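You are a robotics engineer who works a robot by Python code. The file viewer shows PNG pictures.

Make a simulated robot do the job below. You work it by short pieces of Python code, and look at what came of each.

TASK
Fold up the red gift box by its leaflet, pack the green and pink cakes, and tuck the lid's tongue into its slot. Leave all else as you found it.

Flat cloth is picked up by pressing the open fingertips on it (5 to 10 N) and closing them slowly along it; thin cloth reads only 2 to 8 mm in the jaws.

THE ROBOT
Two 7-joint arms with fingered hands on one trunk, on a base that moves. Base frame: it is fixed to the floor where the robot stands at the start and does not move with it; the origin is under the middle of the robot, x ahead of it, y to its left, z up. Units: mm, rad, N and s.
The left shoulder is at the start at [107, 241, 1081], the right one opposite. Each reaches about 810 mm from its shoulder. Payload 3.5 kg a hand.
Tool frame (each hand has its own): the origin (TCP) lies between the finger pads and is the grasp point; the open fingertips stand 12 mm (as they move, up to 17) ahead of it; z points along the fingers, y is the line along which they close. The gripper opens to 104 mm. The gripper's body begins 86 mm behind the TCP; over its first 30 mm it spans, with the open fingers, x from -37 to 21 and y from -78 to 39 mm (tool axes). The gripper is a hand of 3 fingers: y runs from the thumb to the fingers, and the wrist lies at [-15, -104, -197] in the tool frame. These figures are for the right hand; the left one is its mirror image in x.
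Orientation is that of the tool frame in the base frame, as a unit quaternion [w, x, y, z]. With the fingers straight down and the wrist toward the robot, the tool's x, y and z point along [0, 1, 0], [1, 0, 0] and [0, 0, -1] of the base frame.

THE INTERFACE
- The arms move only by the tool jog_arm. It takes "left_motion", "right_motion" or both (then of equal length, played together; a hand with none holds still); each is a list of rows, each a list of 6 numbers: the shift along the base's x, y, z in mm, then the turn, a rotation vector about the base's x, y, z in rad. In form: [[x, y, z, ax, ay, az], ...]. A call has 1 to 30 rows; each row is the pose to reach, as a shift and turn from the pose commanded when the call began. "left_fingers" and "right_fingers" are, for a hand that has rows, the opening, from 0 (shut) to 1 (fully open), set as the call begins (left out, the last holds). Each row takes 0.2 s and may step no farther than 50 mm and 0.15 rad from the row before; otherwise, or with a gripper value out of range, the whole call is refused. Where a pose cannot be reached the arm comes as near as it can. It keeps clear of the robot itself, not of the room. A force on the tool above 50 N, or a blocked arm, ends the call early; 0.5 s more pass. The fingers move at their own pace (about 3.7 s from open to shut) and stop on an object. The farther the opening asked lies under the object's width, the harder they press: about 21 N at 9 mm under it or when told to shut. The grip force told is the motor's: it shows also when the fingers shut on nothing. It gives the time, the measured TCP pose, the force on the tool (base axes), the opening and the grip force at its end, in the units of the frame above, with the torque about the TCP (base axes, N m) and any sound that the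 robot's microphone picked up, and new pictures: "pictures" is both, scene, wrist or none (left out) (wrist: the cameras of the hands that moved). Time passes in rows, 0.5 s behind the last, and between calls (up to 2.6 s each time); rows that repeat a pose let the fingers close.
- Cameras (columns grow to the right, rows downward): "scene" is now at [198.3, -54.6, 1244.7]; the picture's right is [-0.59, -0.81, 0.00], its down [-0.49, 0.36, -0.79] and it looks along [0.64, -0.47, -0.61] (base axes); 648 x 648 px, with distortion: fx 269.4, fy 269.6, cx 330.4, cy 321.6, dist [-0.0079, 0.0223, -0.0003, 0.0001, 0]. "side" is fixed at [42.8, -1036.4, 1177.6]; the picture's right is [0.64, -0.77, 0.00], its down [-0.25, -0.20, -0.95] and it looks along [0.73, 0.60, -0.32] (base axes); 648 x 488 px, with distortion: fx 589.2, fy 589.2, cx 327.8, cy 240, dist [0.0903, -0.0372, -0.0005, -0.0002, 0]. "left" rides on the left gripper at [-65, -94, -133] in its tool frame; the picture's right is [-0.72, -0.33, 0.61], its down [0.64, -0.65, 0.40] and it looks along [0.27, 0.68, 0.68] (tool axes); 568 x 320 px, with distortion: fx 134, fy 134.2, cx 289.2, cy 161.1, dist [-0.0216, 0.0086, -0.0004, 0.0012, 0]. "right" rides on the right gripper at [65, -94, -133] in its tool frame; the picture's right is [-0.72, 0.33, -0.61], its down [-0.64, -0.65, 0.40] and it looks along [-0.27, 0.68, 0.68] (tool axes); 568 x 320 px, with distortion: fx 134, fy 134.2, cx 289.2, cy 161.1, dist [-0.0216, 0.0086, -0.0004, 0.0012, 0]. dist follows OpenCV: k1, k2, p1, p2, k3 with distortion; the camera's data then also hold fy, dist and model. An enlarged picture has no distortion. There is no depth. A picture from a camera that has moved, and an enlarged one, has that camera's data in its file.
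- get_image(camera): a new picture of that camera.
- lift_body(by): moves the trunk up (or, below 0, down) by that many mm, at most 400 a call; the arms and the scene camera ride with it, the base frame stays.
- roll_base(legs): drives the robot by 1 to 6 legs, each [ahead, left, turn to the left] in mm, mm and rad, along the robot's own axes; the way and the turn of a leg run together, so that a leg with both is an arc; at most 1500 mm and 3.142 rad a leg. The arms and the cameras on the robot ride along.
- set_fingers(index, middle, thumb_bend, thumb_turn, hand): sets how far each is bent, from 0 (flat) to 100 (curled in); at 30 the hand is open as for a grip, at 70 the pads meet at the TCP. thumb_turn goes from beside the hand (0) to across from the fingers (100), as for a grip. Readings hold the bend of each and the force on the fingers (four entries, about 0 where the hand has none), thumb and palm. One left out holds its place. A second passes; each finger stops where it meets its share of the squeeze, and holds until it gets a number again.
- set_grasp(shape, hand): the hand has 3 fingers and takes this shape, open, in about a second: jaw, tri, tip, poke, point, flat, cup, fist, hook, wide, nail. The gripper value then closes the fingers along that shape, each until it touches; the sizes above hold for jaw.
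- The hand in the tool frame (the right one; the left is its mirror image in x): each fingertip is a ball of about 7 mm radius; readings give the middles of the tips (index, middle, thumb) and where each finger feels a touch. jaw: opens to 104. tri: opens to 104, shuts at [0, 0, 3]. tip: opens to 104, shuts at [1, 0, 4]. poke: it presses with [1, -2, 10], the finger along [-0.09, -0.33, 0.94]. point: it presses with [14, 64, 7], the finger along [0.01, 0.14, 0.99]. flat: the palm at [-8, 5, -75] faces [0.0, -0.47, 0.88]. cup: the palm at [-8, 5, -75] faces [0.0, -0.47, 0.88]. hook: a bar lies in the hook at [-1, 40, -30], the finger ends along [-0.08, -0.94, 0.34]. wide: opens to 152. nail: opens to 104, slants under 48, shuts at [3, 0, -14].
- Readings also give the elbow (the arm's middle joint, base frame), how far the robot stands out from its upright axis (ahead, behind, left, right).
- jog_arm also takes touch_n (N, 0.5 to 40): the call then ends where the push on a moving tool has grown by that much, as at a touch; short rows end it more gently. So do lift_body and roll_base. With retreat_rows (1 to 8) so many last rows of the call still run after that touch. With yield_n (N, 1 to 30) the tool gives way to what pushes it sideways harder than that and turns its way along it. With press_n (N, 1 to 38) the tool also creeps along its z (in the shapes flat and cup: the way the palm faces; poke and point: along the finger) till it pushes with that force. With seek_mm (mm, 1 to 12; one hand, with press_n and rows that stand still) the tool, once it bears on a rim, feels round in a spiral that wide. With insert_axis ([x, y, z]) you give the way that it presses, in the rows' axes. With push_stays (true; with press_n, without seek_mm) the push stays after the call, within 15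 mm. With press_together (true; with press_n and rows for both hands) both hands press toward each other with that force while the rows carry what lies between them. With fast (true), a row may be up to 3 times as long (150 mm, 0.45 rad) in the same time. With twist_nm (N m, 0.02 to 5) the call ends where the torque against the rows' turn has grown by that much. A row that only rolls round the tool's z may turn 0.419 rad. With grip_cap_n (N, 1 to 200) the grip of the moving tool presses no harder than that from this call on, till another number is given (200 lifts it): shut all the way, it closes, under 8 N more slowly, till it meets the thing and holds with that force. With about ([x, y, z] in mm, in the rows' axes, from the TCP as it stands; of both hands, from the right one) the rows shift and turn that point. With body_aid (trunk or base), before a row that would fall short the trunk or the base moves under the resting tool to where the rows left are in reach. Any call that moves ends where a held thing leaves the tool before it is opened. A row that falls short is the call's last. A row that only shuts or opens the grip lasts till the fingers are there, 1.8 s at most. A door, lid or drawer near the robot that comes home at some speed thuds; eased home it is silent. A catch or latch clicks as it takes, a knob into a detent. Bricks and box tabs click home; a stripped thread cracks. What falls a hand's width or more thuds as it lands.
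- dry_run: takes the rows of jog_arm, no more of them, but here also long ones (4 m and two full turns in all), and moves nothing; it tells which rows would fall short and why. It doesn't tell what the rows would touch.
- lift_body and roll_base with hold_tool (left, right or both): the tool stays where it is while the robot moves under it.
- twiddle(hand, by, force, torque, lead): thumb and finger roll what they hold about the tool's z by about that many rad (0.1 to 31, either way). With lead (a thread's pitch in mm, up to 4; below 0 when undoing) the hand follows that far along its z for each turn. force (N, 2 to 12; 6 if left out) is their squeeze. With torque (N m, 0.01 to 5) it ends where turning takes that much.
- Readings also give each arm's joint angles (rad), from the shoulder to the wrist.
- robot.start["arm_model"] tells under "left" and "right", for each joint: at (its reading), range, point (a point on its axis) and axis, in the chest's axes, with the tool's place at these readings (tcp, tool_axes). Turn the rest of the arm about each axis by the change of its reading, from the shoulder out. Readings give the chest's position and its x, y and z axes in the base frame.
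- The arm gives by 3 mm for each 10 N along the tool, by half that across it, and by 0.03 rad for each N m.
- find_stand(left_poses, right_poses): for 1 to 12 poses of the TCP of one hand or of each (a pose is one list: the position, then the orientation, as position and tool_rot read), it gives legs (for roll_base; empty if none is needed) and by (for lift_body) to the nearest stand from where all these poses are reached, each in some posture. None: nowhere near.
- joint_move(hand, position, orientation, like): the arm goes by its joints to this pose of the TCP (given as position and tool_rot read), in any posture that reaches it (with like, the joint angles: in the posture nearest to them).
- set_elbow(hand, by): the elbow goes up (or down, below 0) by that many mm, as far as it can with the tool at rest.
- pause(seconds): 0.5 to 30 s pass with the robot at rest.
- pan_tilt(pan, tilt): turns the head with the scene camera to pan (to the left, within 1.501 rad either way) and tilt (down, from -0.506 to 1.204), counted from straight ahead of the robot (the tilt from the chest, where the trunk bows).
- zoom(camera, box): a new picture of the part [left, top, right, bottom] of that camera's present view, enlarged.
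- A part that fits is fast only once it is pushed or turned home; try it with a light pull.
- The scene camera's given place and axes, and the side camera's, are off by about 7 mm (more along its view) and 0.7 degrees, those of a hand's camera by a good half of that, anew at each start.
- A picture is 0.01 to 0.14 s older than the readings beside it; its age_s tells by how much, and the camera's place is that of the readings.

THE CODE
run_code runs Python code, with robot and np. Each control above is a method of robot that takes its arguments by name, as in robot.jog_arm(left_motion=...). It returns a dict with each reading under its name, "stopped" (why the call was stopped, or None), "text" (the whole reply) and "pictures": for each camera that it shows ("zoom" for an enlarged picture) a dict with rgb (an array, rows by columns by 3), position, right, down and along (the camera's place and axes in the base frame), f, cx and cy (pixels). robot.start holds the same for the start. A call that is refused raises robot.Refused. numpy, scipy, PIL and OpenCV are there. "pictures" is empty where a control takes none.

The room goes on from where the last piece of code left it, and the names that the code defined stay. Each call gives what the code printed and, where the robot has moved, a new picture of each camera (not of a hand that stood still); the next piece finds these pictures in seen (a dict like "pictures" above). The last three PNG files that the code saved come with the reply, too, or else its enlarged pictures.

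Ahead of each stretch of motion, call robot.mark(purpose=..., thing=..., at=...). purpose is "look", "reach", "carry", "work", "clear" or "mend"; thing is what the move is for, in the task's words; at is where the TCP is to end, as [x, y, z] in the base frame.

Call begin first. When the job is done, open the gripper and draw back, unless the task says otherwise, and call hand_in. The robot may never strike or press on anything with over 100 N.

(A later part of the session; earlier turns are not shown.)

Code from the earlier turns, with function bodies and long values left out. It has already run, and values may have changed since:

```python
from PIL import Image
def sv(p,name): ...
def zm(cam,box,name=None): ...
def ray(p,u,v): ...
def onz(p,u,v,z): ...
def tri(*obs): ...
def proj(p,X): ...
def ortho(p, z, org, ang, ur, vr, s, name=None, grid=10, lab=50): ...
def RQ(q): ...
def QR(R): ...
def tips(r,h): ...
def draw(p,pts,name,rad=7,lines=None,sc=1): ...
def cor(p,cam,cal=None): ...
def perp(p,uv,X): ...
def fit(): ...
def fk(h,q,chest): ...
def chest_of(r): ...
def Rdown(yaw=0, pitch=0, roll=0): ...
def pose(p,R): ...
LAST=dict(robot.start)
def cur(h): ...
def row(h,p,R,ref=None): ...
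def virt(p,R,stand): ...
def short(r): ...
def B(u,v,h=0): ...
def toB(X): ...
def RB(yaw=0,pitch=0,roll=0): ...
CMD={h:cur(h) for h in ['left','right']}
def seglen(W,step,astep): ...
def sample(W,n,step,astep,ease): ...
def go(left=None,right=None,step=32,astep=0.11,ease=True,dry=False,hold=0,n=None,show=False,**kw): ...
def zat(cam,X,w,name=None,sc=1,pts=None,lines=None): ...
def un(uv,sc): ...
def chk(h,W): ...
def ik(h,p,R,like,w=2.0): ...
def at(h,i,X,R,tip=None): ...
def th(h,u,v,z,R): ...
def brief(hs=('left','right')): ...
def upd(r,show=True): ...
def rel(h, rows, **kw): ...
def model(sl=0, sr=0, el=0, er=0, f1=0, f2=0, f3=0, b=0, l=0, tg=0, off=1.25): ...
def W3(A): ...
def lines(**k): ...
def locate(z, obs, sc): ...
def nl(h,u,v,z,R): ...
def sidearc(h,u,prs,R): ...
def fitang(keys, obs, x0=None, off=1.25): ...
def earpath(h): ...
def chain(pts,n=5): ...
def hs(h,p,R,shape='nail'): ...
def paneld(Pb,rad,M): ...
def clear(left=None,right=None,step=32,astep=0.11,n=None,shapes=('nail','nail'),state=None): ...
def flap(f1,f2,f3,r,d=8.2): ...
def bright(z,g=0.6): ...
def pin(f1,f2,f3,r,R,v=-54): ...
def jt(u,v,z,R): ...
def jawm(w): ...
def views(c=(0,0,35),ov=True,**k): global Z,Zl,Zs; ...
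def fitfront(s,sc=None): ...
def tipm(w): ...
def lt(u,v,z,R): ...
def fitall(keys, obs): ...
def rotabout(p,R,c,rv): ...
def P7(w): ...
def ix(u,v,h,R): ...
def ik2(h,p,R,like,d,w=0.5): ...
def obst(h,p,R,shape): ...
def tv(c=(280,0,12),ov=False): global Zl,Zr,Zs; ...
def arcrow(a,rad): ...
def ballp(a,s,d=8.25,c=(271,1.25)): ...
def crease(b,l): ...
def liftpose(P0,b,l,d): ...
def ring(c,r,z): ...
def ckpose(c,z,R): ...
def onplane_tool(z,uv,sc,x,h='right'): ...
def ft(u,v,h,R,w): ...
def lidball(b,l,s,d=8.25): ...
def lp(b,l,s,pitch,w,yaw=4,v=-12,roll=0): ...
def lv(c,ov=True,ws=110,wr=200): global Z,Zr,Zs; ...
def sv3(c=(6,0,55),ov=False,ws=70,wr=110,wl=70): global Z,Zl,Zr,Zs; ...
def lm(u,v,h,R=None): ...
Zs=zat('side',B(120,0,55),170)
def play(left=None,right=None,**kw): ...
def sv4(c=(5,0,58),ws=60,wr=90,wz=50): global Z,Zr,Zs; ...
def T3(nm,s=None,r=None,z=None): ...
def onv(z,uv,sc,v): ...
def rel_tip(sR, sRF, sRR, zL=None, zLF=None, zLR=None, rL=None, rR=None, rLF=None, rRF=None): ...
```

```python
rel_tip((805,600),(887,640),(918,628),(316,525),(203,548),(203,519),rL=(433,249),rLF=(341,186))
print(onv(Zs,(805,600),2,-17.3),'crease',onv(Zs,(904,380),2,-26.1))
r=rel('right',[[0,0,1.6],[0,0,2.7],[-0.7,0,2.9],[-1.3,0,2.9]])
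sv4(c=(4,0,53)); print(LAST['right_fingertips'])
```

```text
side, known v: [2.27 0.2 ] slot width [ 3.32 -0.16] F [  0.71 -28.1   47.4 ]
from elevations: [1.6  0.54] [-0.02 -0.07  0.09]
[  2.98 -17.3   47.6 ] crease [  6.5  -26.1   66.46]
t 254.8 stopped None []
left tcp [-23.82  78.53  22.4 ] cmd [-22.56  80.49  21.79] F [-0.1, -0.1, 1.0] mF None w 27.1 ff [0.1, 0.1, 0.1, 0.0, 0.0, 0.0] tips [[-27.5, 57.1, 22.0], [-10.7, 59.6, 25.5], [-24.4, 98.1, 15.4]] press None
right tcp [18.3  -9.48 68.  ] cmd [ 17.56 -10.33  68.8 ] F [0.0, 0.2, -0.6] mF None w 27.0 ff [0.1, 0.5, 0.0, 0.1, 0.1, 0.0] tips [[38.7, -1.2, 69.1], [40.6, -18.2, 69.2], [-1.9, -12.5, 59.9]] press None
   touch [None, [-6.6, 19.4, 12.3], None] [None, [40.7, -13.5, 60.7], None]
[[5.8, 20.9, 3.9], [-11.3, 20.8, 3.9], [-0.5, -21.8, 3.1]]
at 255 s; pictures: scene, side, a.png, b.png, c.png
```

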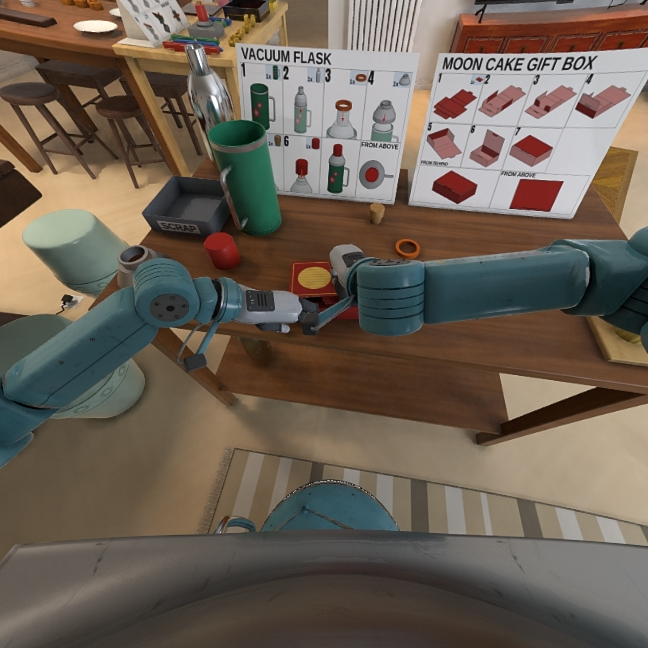

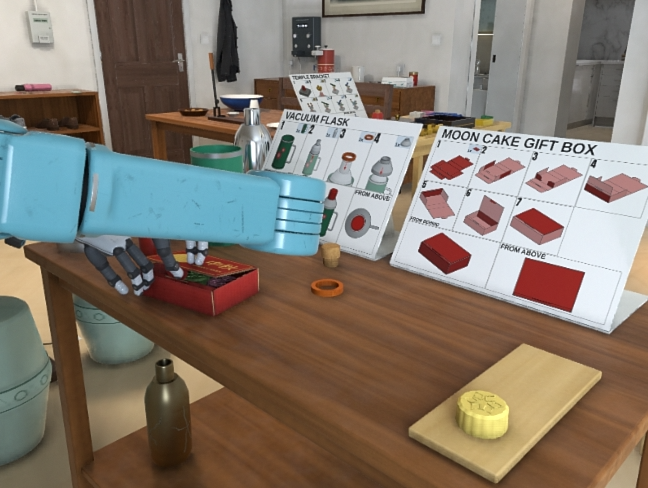

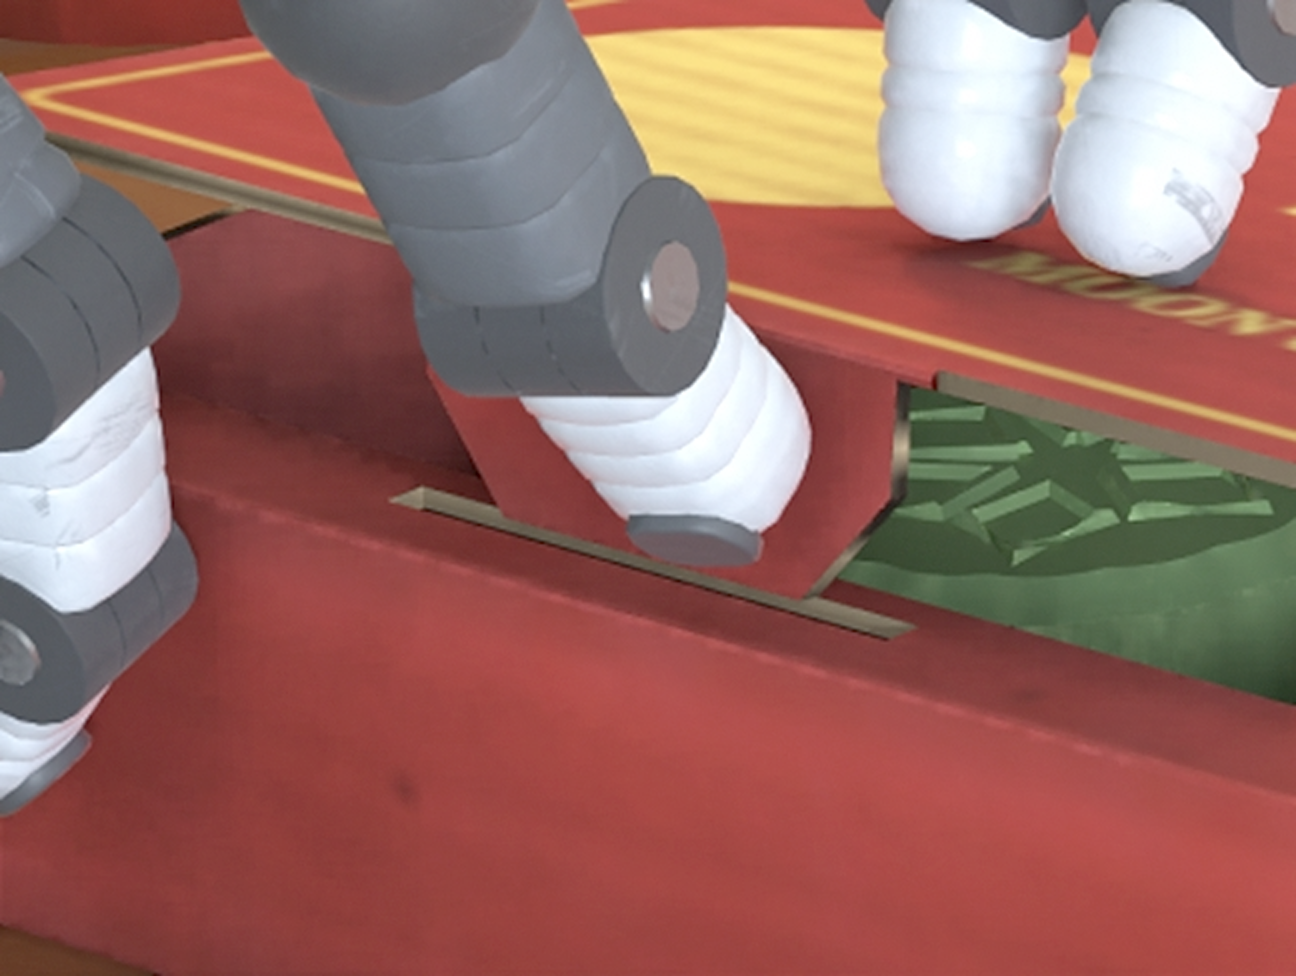

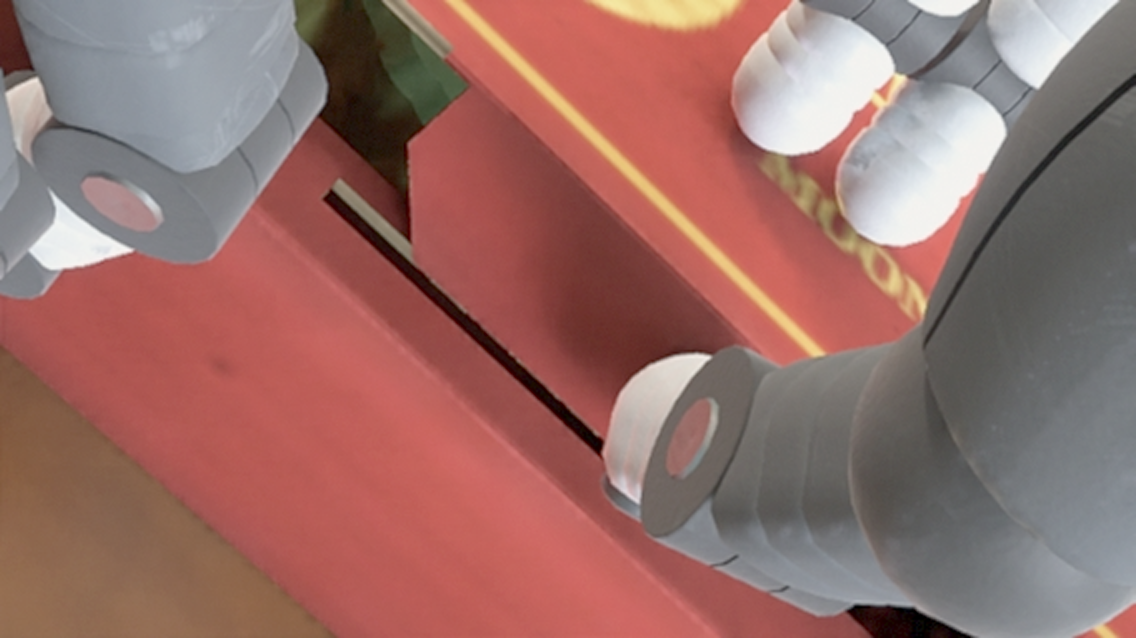

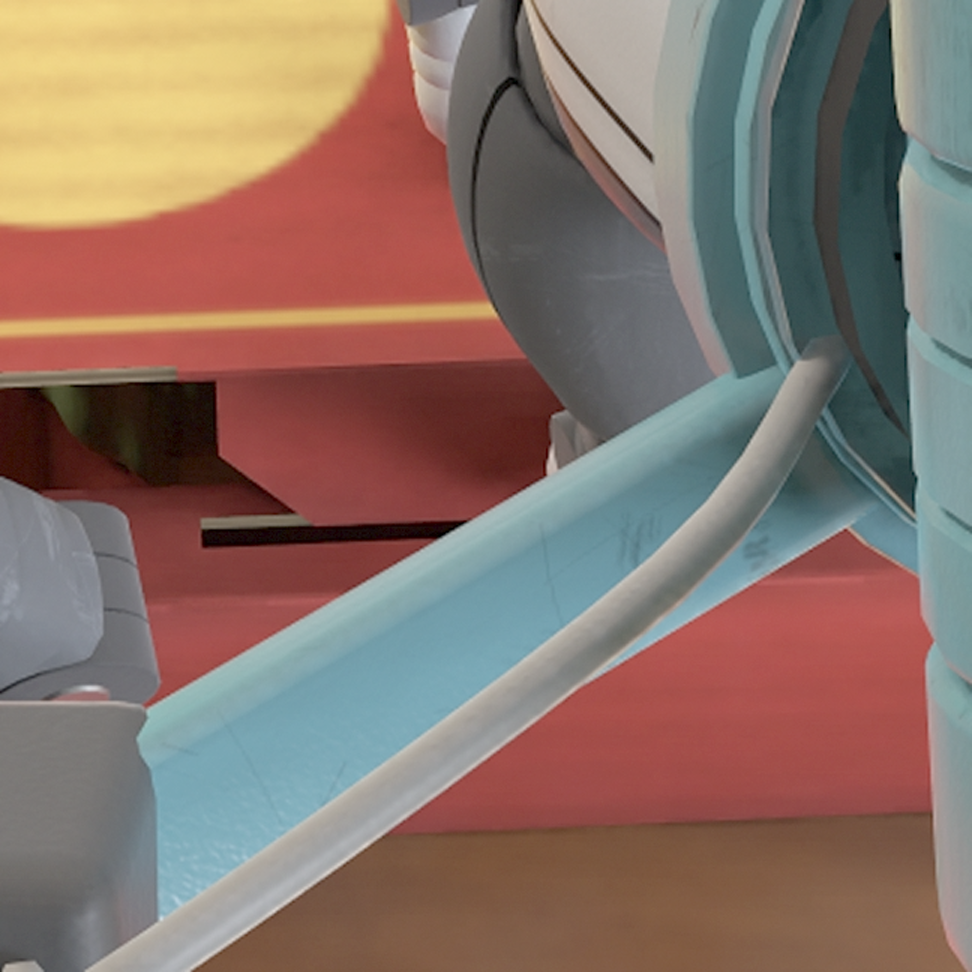

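```python
r=rel('right',[[-0.7,0,0.3],[-1.3,0,0.3],[-1.5,0,-0.7],[-1.7,0,-1.9],[-1.9,0,-3]])
sv4(c=(4,0,53)); print(LAST['right_fingertips'])
```

```text
t 256.0 stopped None []
left tcp [-23.71  78.61  22.4 ] cmd [-22.56  80.49  21.79] F [-0.8, -1.1, 1.1] mF None w 27.1 ff [0.0, 0.0, 0.0, 0.1, 0.0, 0.0] tips [[-27.4, 57.2, 22.0], [-10.6, 59.6, 25.5], [-24.3, 98.2, 15.4]] press None
right tcp [16.1  -9.38 64.9 ] cmd [ 15.66 -10.33  65.8 ] F [0.6, -0.7, 1.0] mF None w 28.1 ff [0.4, 0.2, 0.0, 0.0, 0.0, 0.0] tips [[36.5, -1.1, 66.0], [38.4, -18.1, 66.1], [-4.1, -12.4, 56.8]] press None
   touch [[10.2, 22.1, 12.6], None, None] [[39.2, 3.6, 57.8], None, None]
[[5.8, 20.9, 3.9], [-11.3, 20.8, 3.9], [-0.5, -21.8, 3.1]]
at 256 s; pictures: scene, right, side, a.png, b.png, c.png
```

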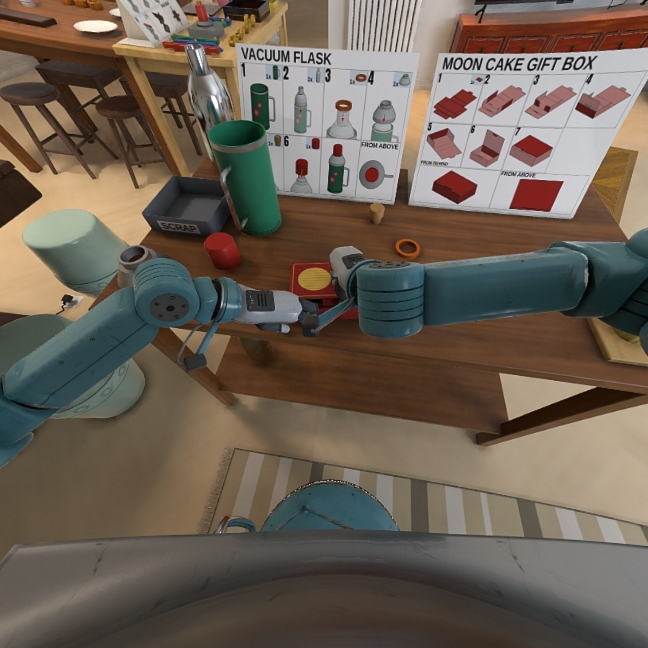

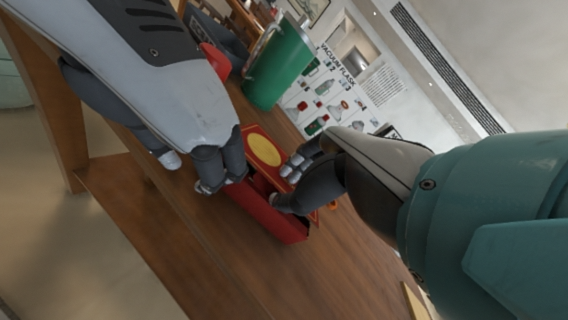

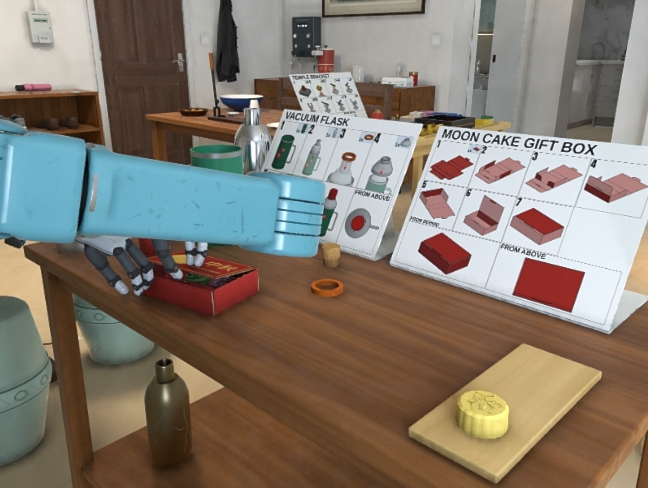

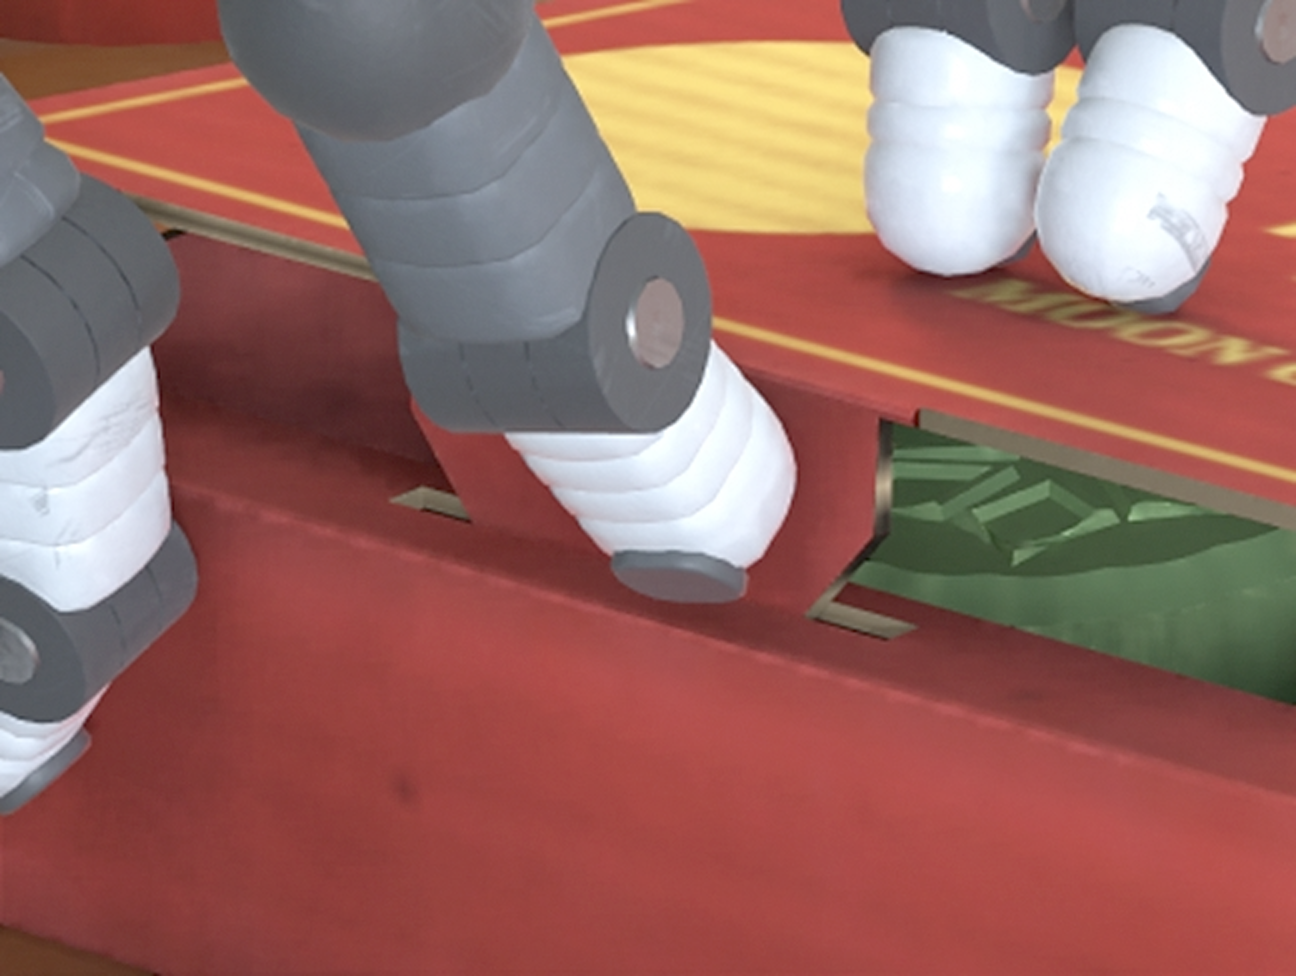

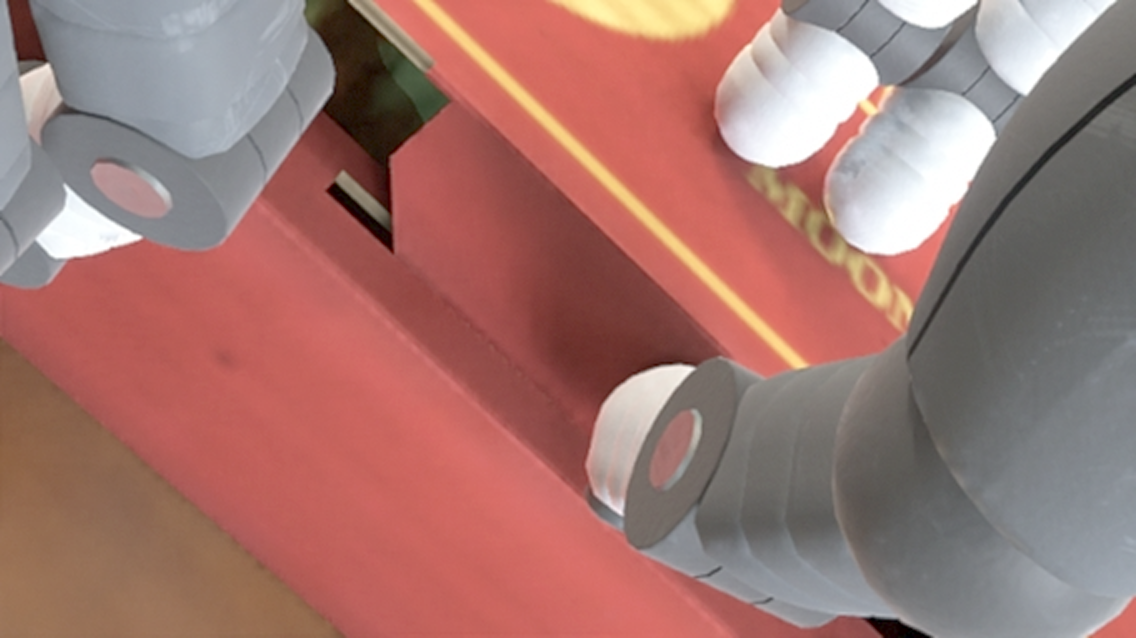

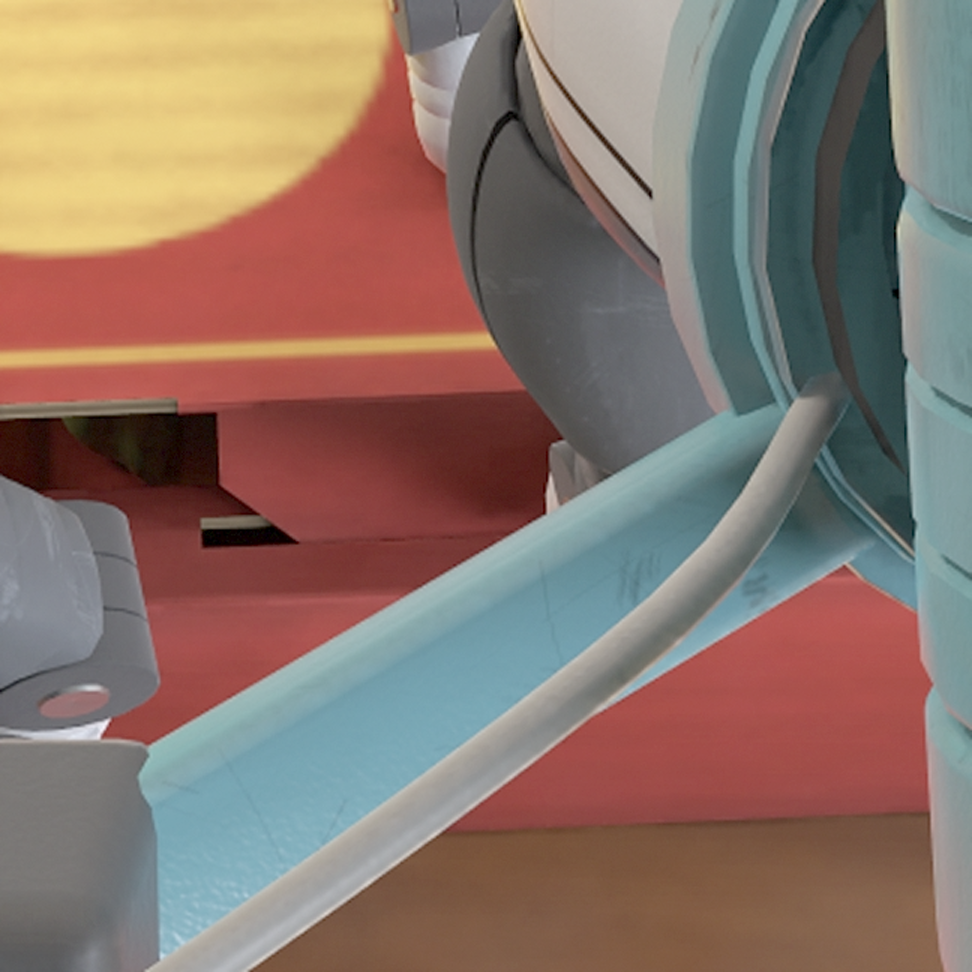

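```python
r=rel('right',[[-4,0,0],[-8.5,0,-0.5],[-12,0,-2],[-14,0,-4.5],[-15,0,-7],[-15,0,-9],[-15,0,-10.5],[-15,0,-12],[-15,0,-13]],touch_n=10)
sv4(c=(10,0,48),ws=110,wr=160,wz=110)
```

```text
t 258.1 stopped None ['heard: click']
left tcp [-23.92  78.54  22.6 ] cmd [-22.56  80.49  21.79] F [-0.8, -0.3, 0.3] mF None w 27.1 ff [0.0, 0.1, 0.0, 0.0, 0.1, 0.0] tips [[-27.6, 57.1, 22.2], [-10.8, 59.6, 25.7], [-24.5, 98.1, 15.6]] press None
right tcp [  1.51 -10.49  54.4 ] cmd [  0.66 -10.33  52.8 ] F [0.0, -0.1, 4.2] mF None w 27.2 ff [0.6, 3.7, 0.0, 0.1, 0.0, 0.1] tips [[20.5, -2.5, 55.6], [22.3, -18.8, 55.0], [-18.7, -13.5, 46.2]] press None
   touch [[10.1, 21.1, 11.9], [-7.4, 18.2, 12.5], None] [[23.4, 2.3, 47.8], [22.9, -15.4, 46.7], None]
at 258 s; pictures: scene, right, side, a.png, b.png, c.png
```

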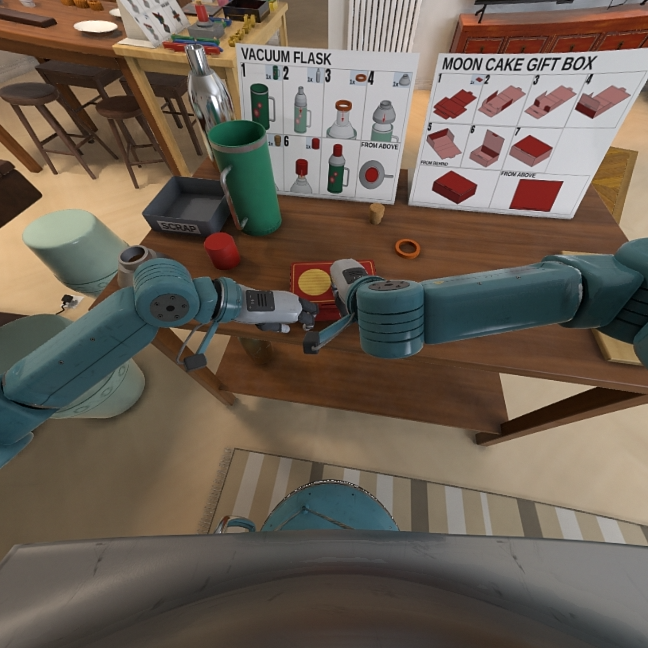

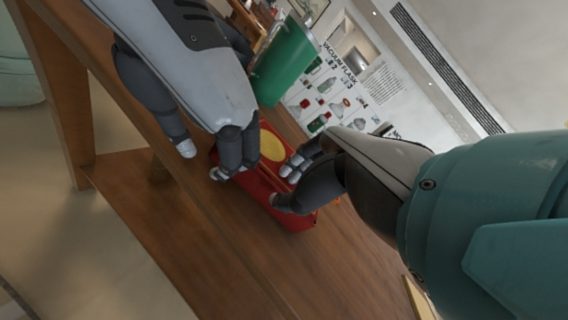

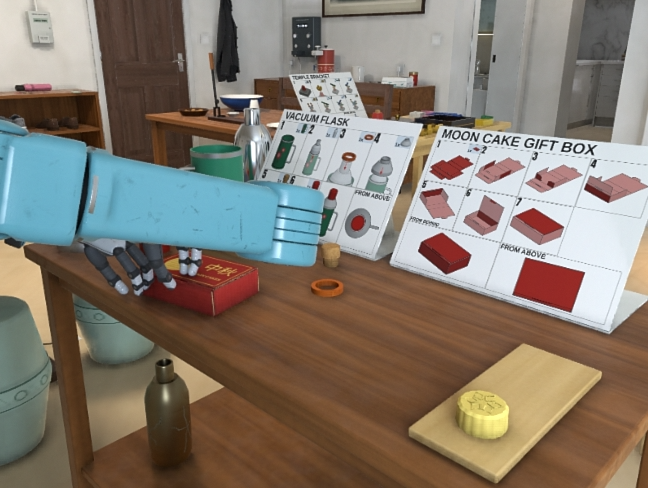

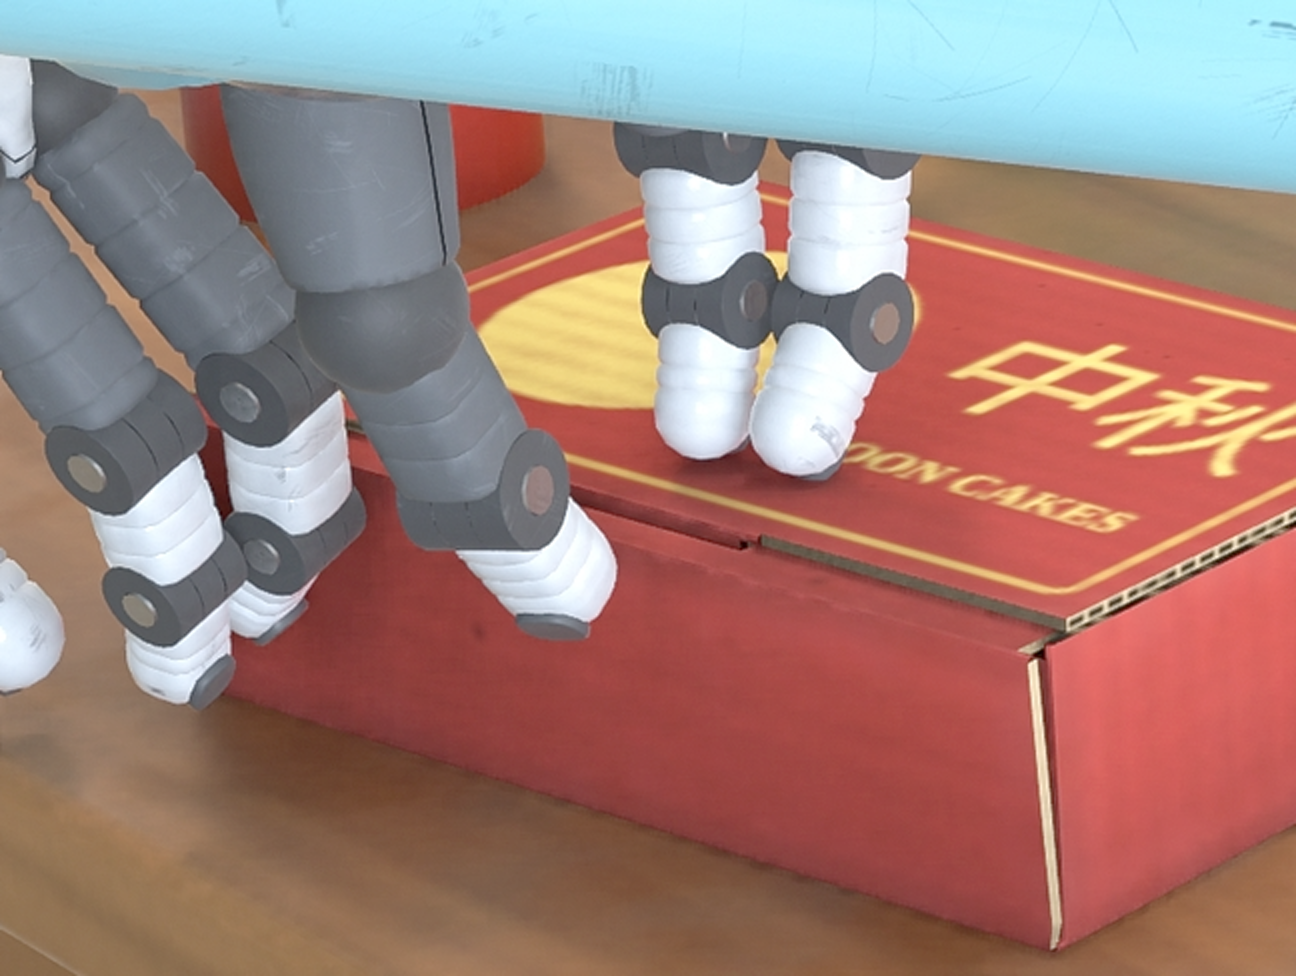

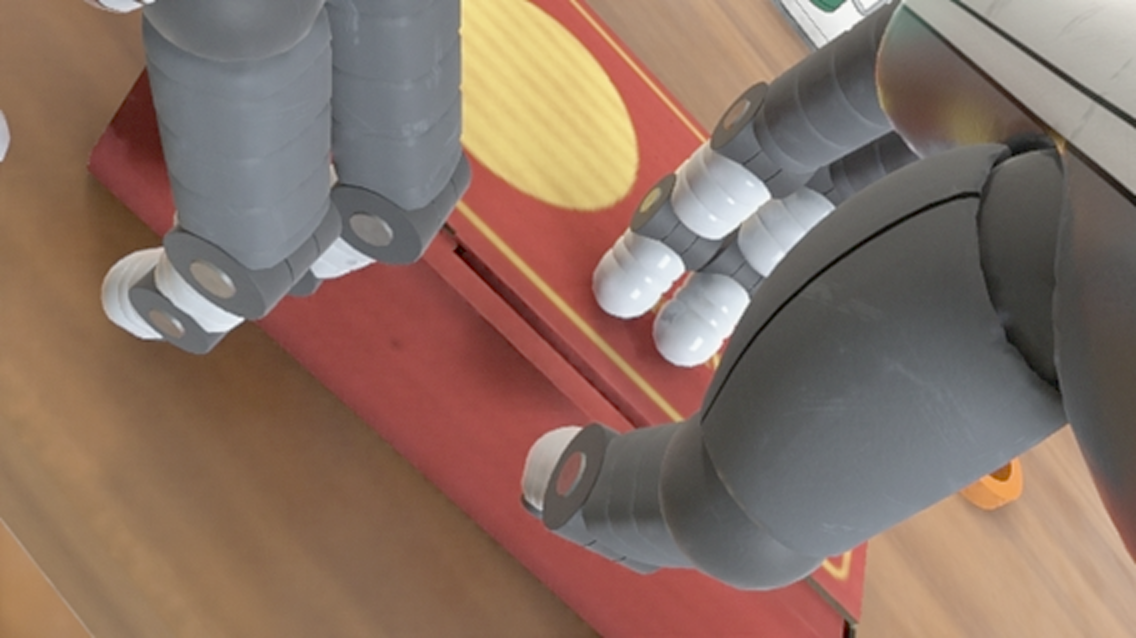

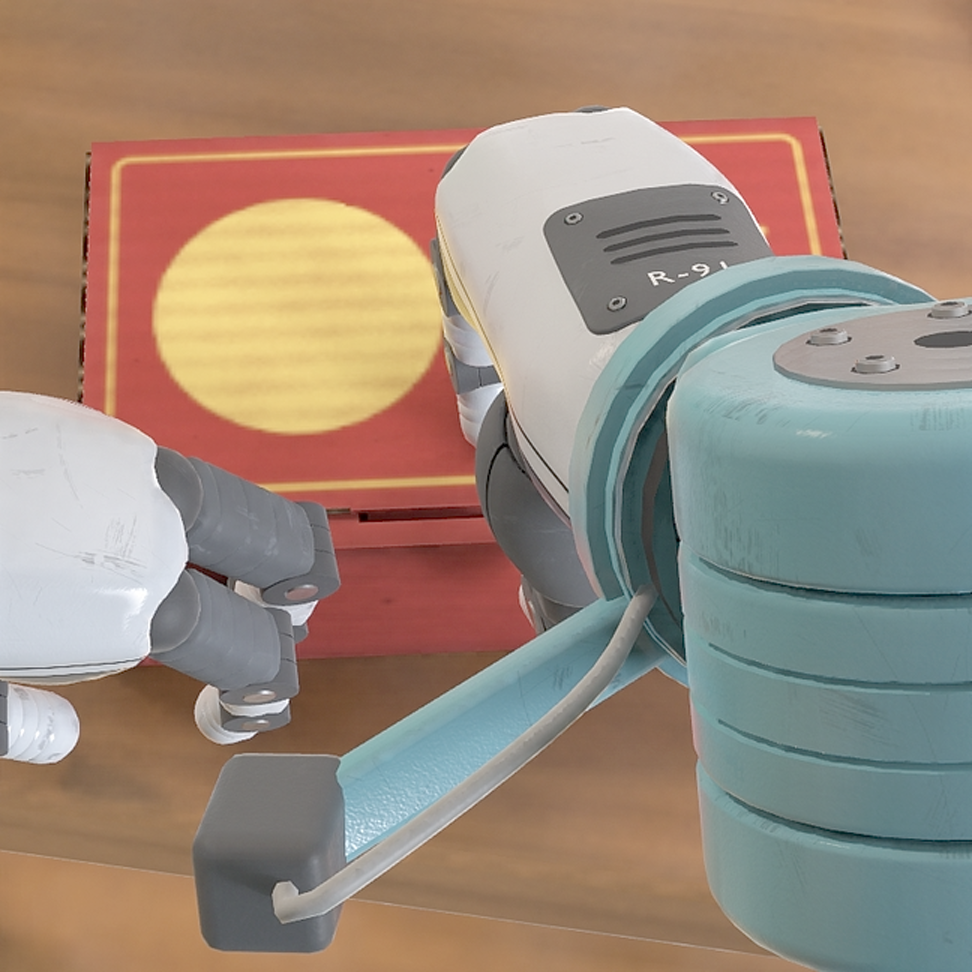

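```python
robot.mark(purpose='clear',thing='red gift box',at=B(20,-170,150).tolist())
pr,Rr=CMD['right']; pl,Rl=CMD['left']; ur=toB(pr); ul=toB(pl)
r=go(left=[(B(ul[0]-12,ul[1]+6,ul[2]+8),Rl)],right=[(B(ur[0],ur[1]-1,ur[2]+18),Rr)],n=3)
sv4(c=(40,-20,48),ws=130,wr=200,wz=110)
```

```text
t 259.0 stopped: None ["left joints allow a turn about the tool's z of: [2.967, -1.745]", "right joints allow a turn about the tool's z of: [1.396, -1.222]"]
left tcp [-36.38  84.81  28.8 ] cmd [-34.56  86.49  29.79] F [-0.3, 0.2, 0.1] mF None w 27.1 ff [0.1, 0.0, 0.0, 0.0, 0.0, 0.0] tips [[-40.0, 63.4, 28.4], [-23.3, 65.8, 31.9], [-37.0, 104.4, 21.8]] press None
right tcp [  2.05 -10.97  70.9 ] cmd [  0.66 -11.33  70.8 ] F [0.6, 0.3, 0.5] mF None w 26.7 ff [0.0, 0.0, 0.0, 0.0, 0.1, 0.0] tips [[21.0, -3.0, 72.0], [24.8, -19.9, 70.9], [-18.2, -14.0, 62.8]] press None
at 259 s; pictures: scene, right, left, side, a.png, b.png, c.png
```

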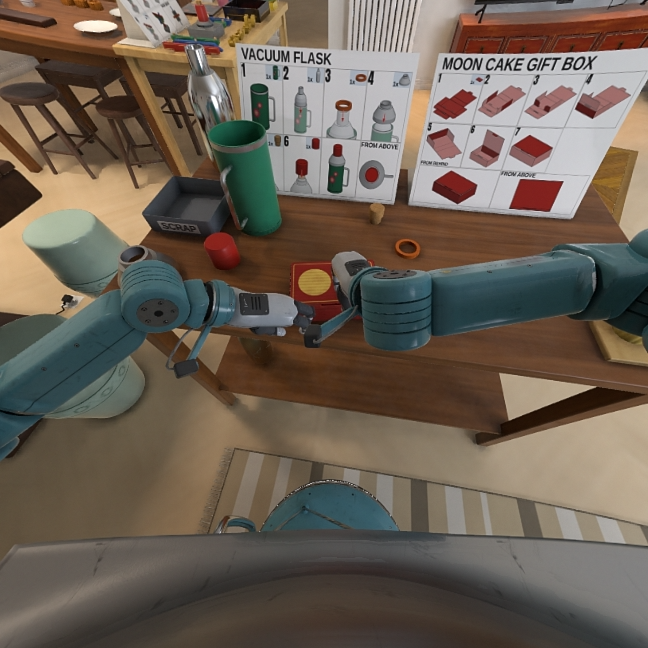

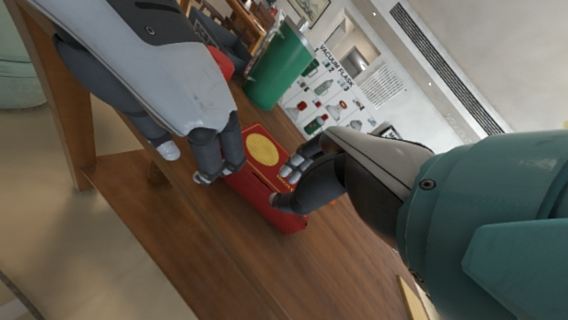

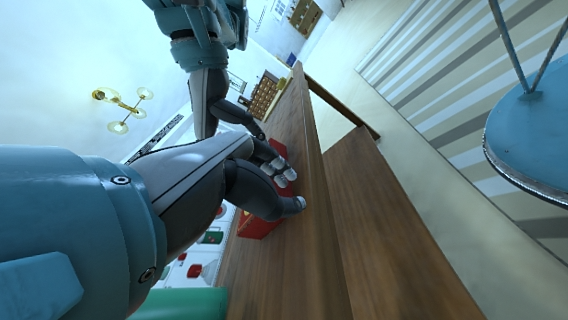

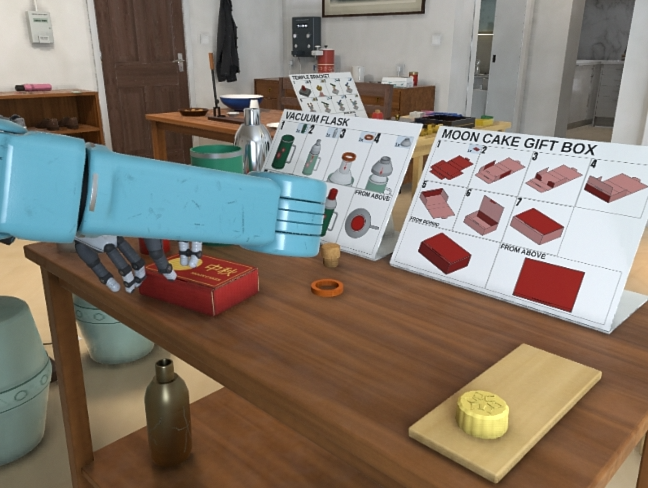

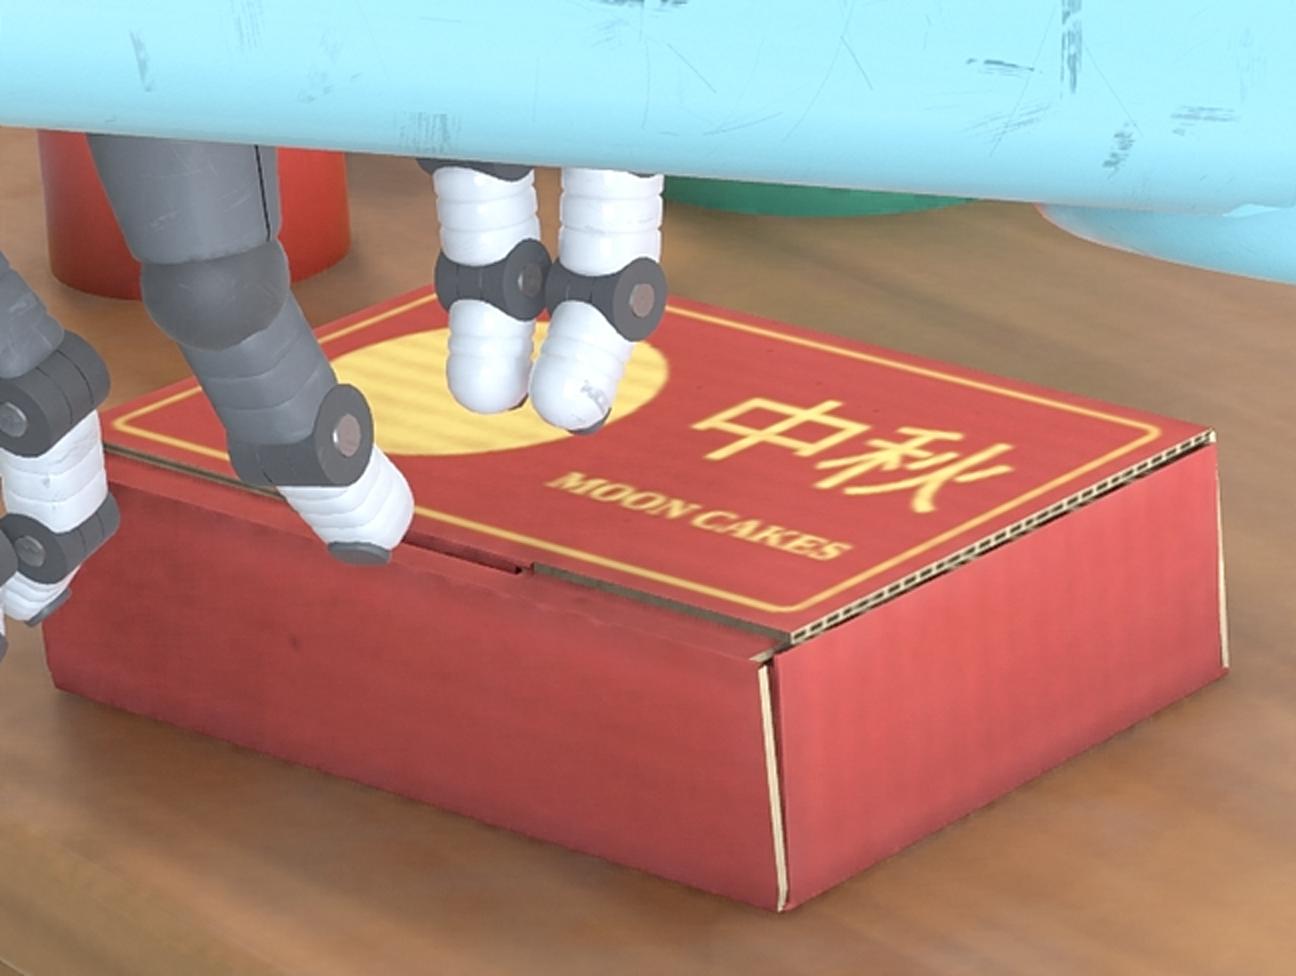

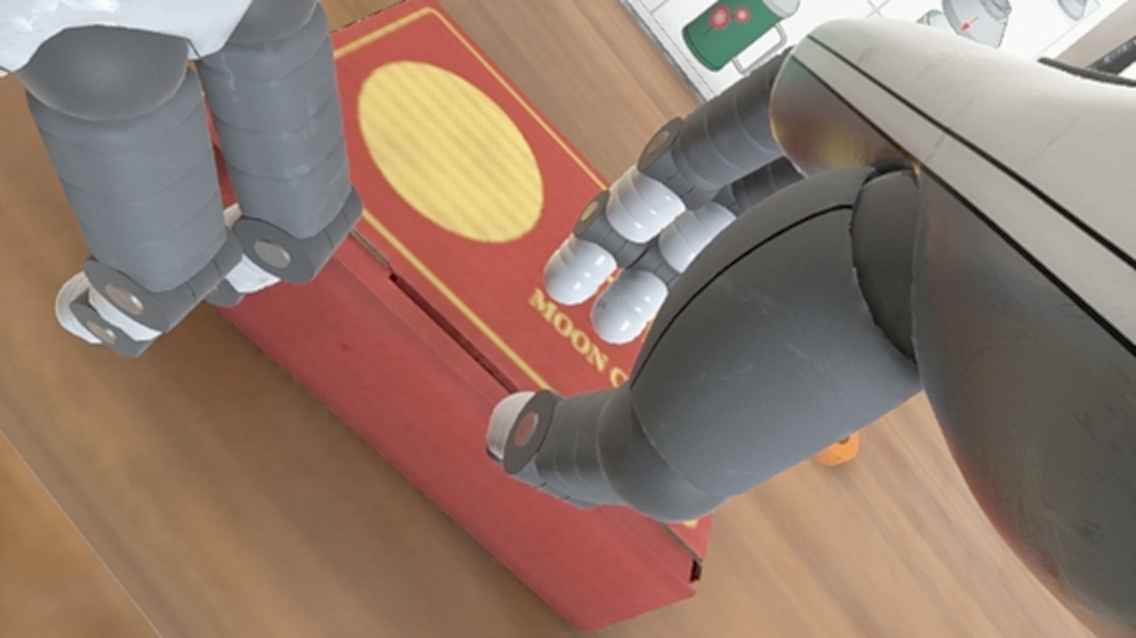

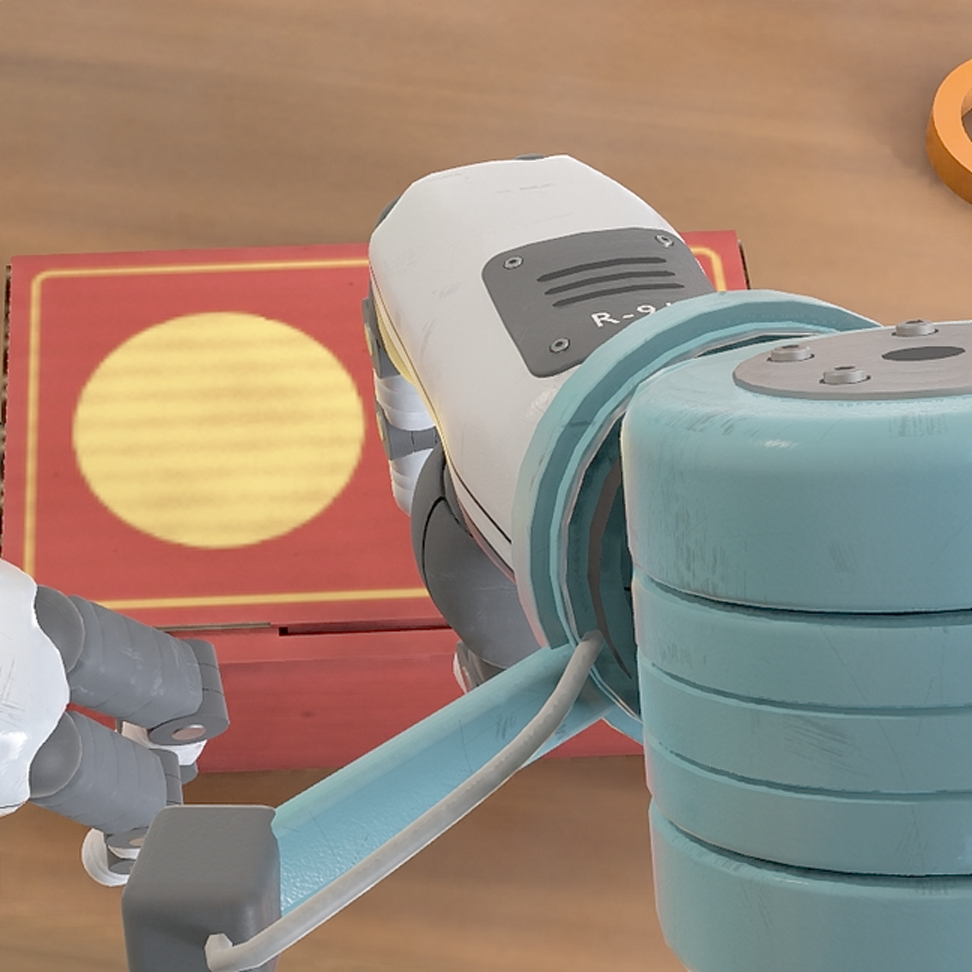

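```python
WL=[(B(-55,130,80),Rl),(B(-65,200,140),RB(-70,14,8))]
WR=[(B(0,-50,115),RB(0,14)),(B(-10,-190,150),RB(-25,12))]
go(WL,WR,dry=True,n=14)
robot.mark(purpose='clear',thing='red gift box',at=WR[-1][0].tolist())
r=go(WL,WR,n=14,left_fingers=1,right_fingers=1)
Z=zat('scene',B(55,0,30),130); draw(bright(Z,.7),None,'a.png',sc=1.5)
Zl=zat('left',B(55,0,30),150); draw(bright(Zl),None,'b.png',sc=2)
now=robot.get_image(camera='side')['pictures']['side']['rgb']; st=robot.start['pictures']['side']['rgb']
Image.fromarray(np.hstack([np.asarray(st),np.asarray(now)]).astype(np.uint8)).save('c.png')
```

```text
14 rows every row is in reach
t 262.3 stopped: None ["left joints allow a turn about the tool's z of: [3.491, -0.175]", "right joints allow a turn about the tool's z of: [1.047, -4.712]"]
left tcp [-66.15 199.37 139.5 ] cmd [-65. 200. 140.] F [-1.1, -0.4, 0.7] mF None w 102.5 ff [0.1, 0.0, 0.0, 0.0, 0.0, 0.0] tips [[-53.8, 143.2, 149.5], [-37.7, 147.5, 151.0], [-83.4, 253.7, 122.8]] press None
right tcp [  -9.08 -188.32  148.7 ] cmd [ -10. -190.  150.] F [-0.7, 0.7, 0.7] mF None w 98.6 ff [0.0, 0.0, 0.0, 0.0, 0.0, 0.0] tips [[45.6, -207.0, 158.0], [39.7, -222.5, 157.2], [-62.6, -163.5, 133.6]] press None
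at 262 s; pictures: scene, right, left, side, a.png, b.png, c.png
```

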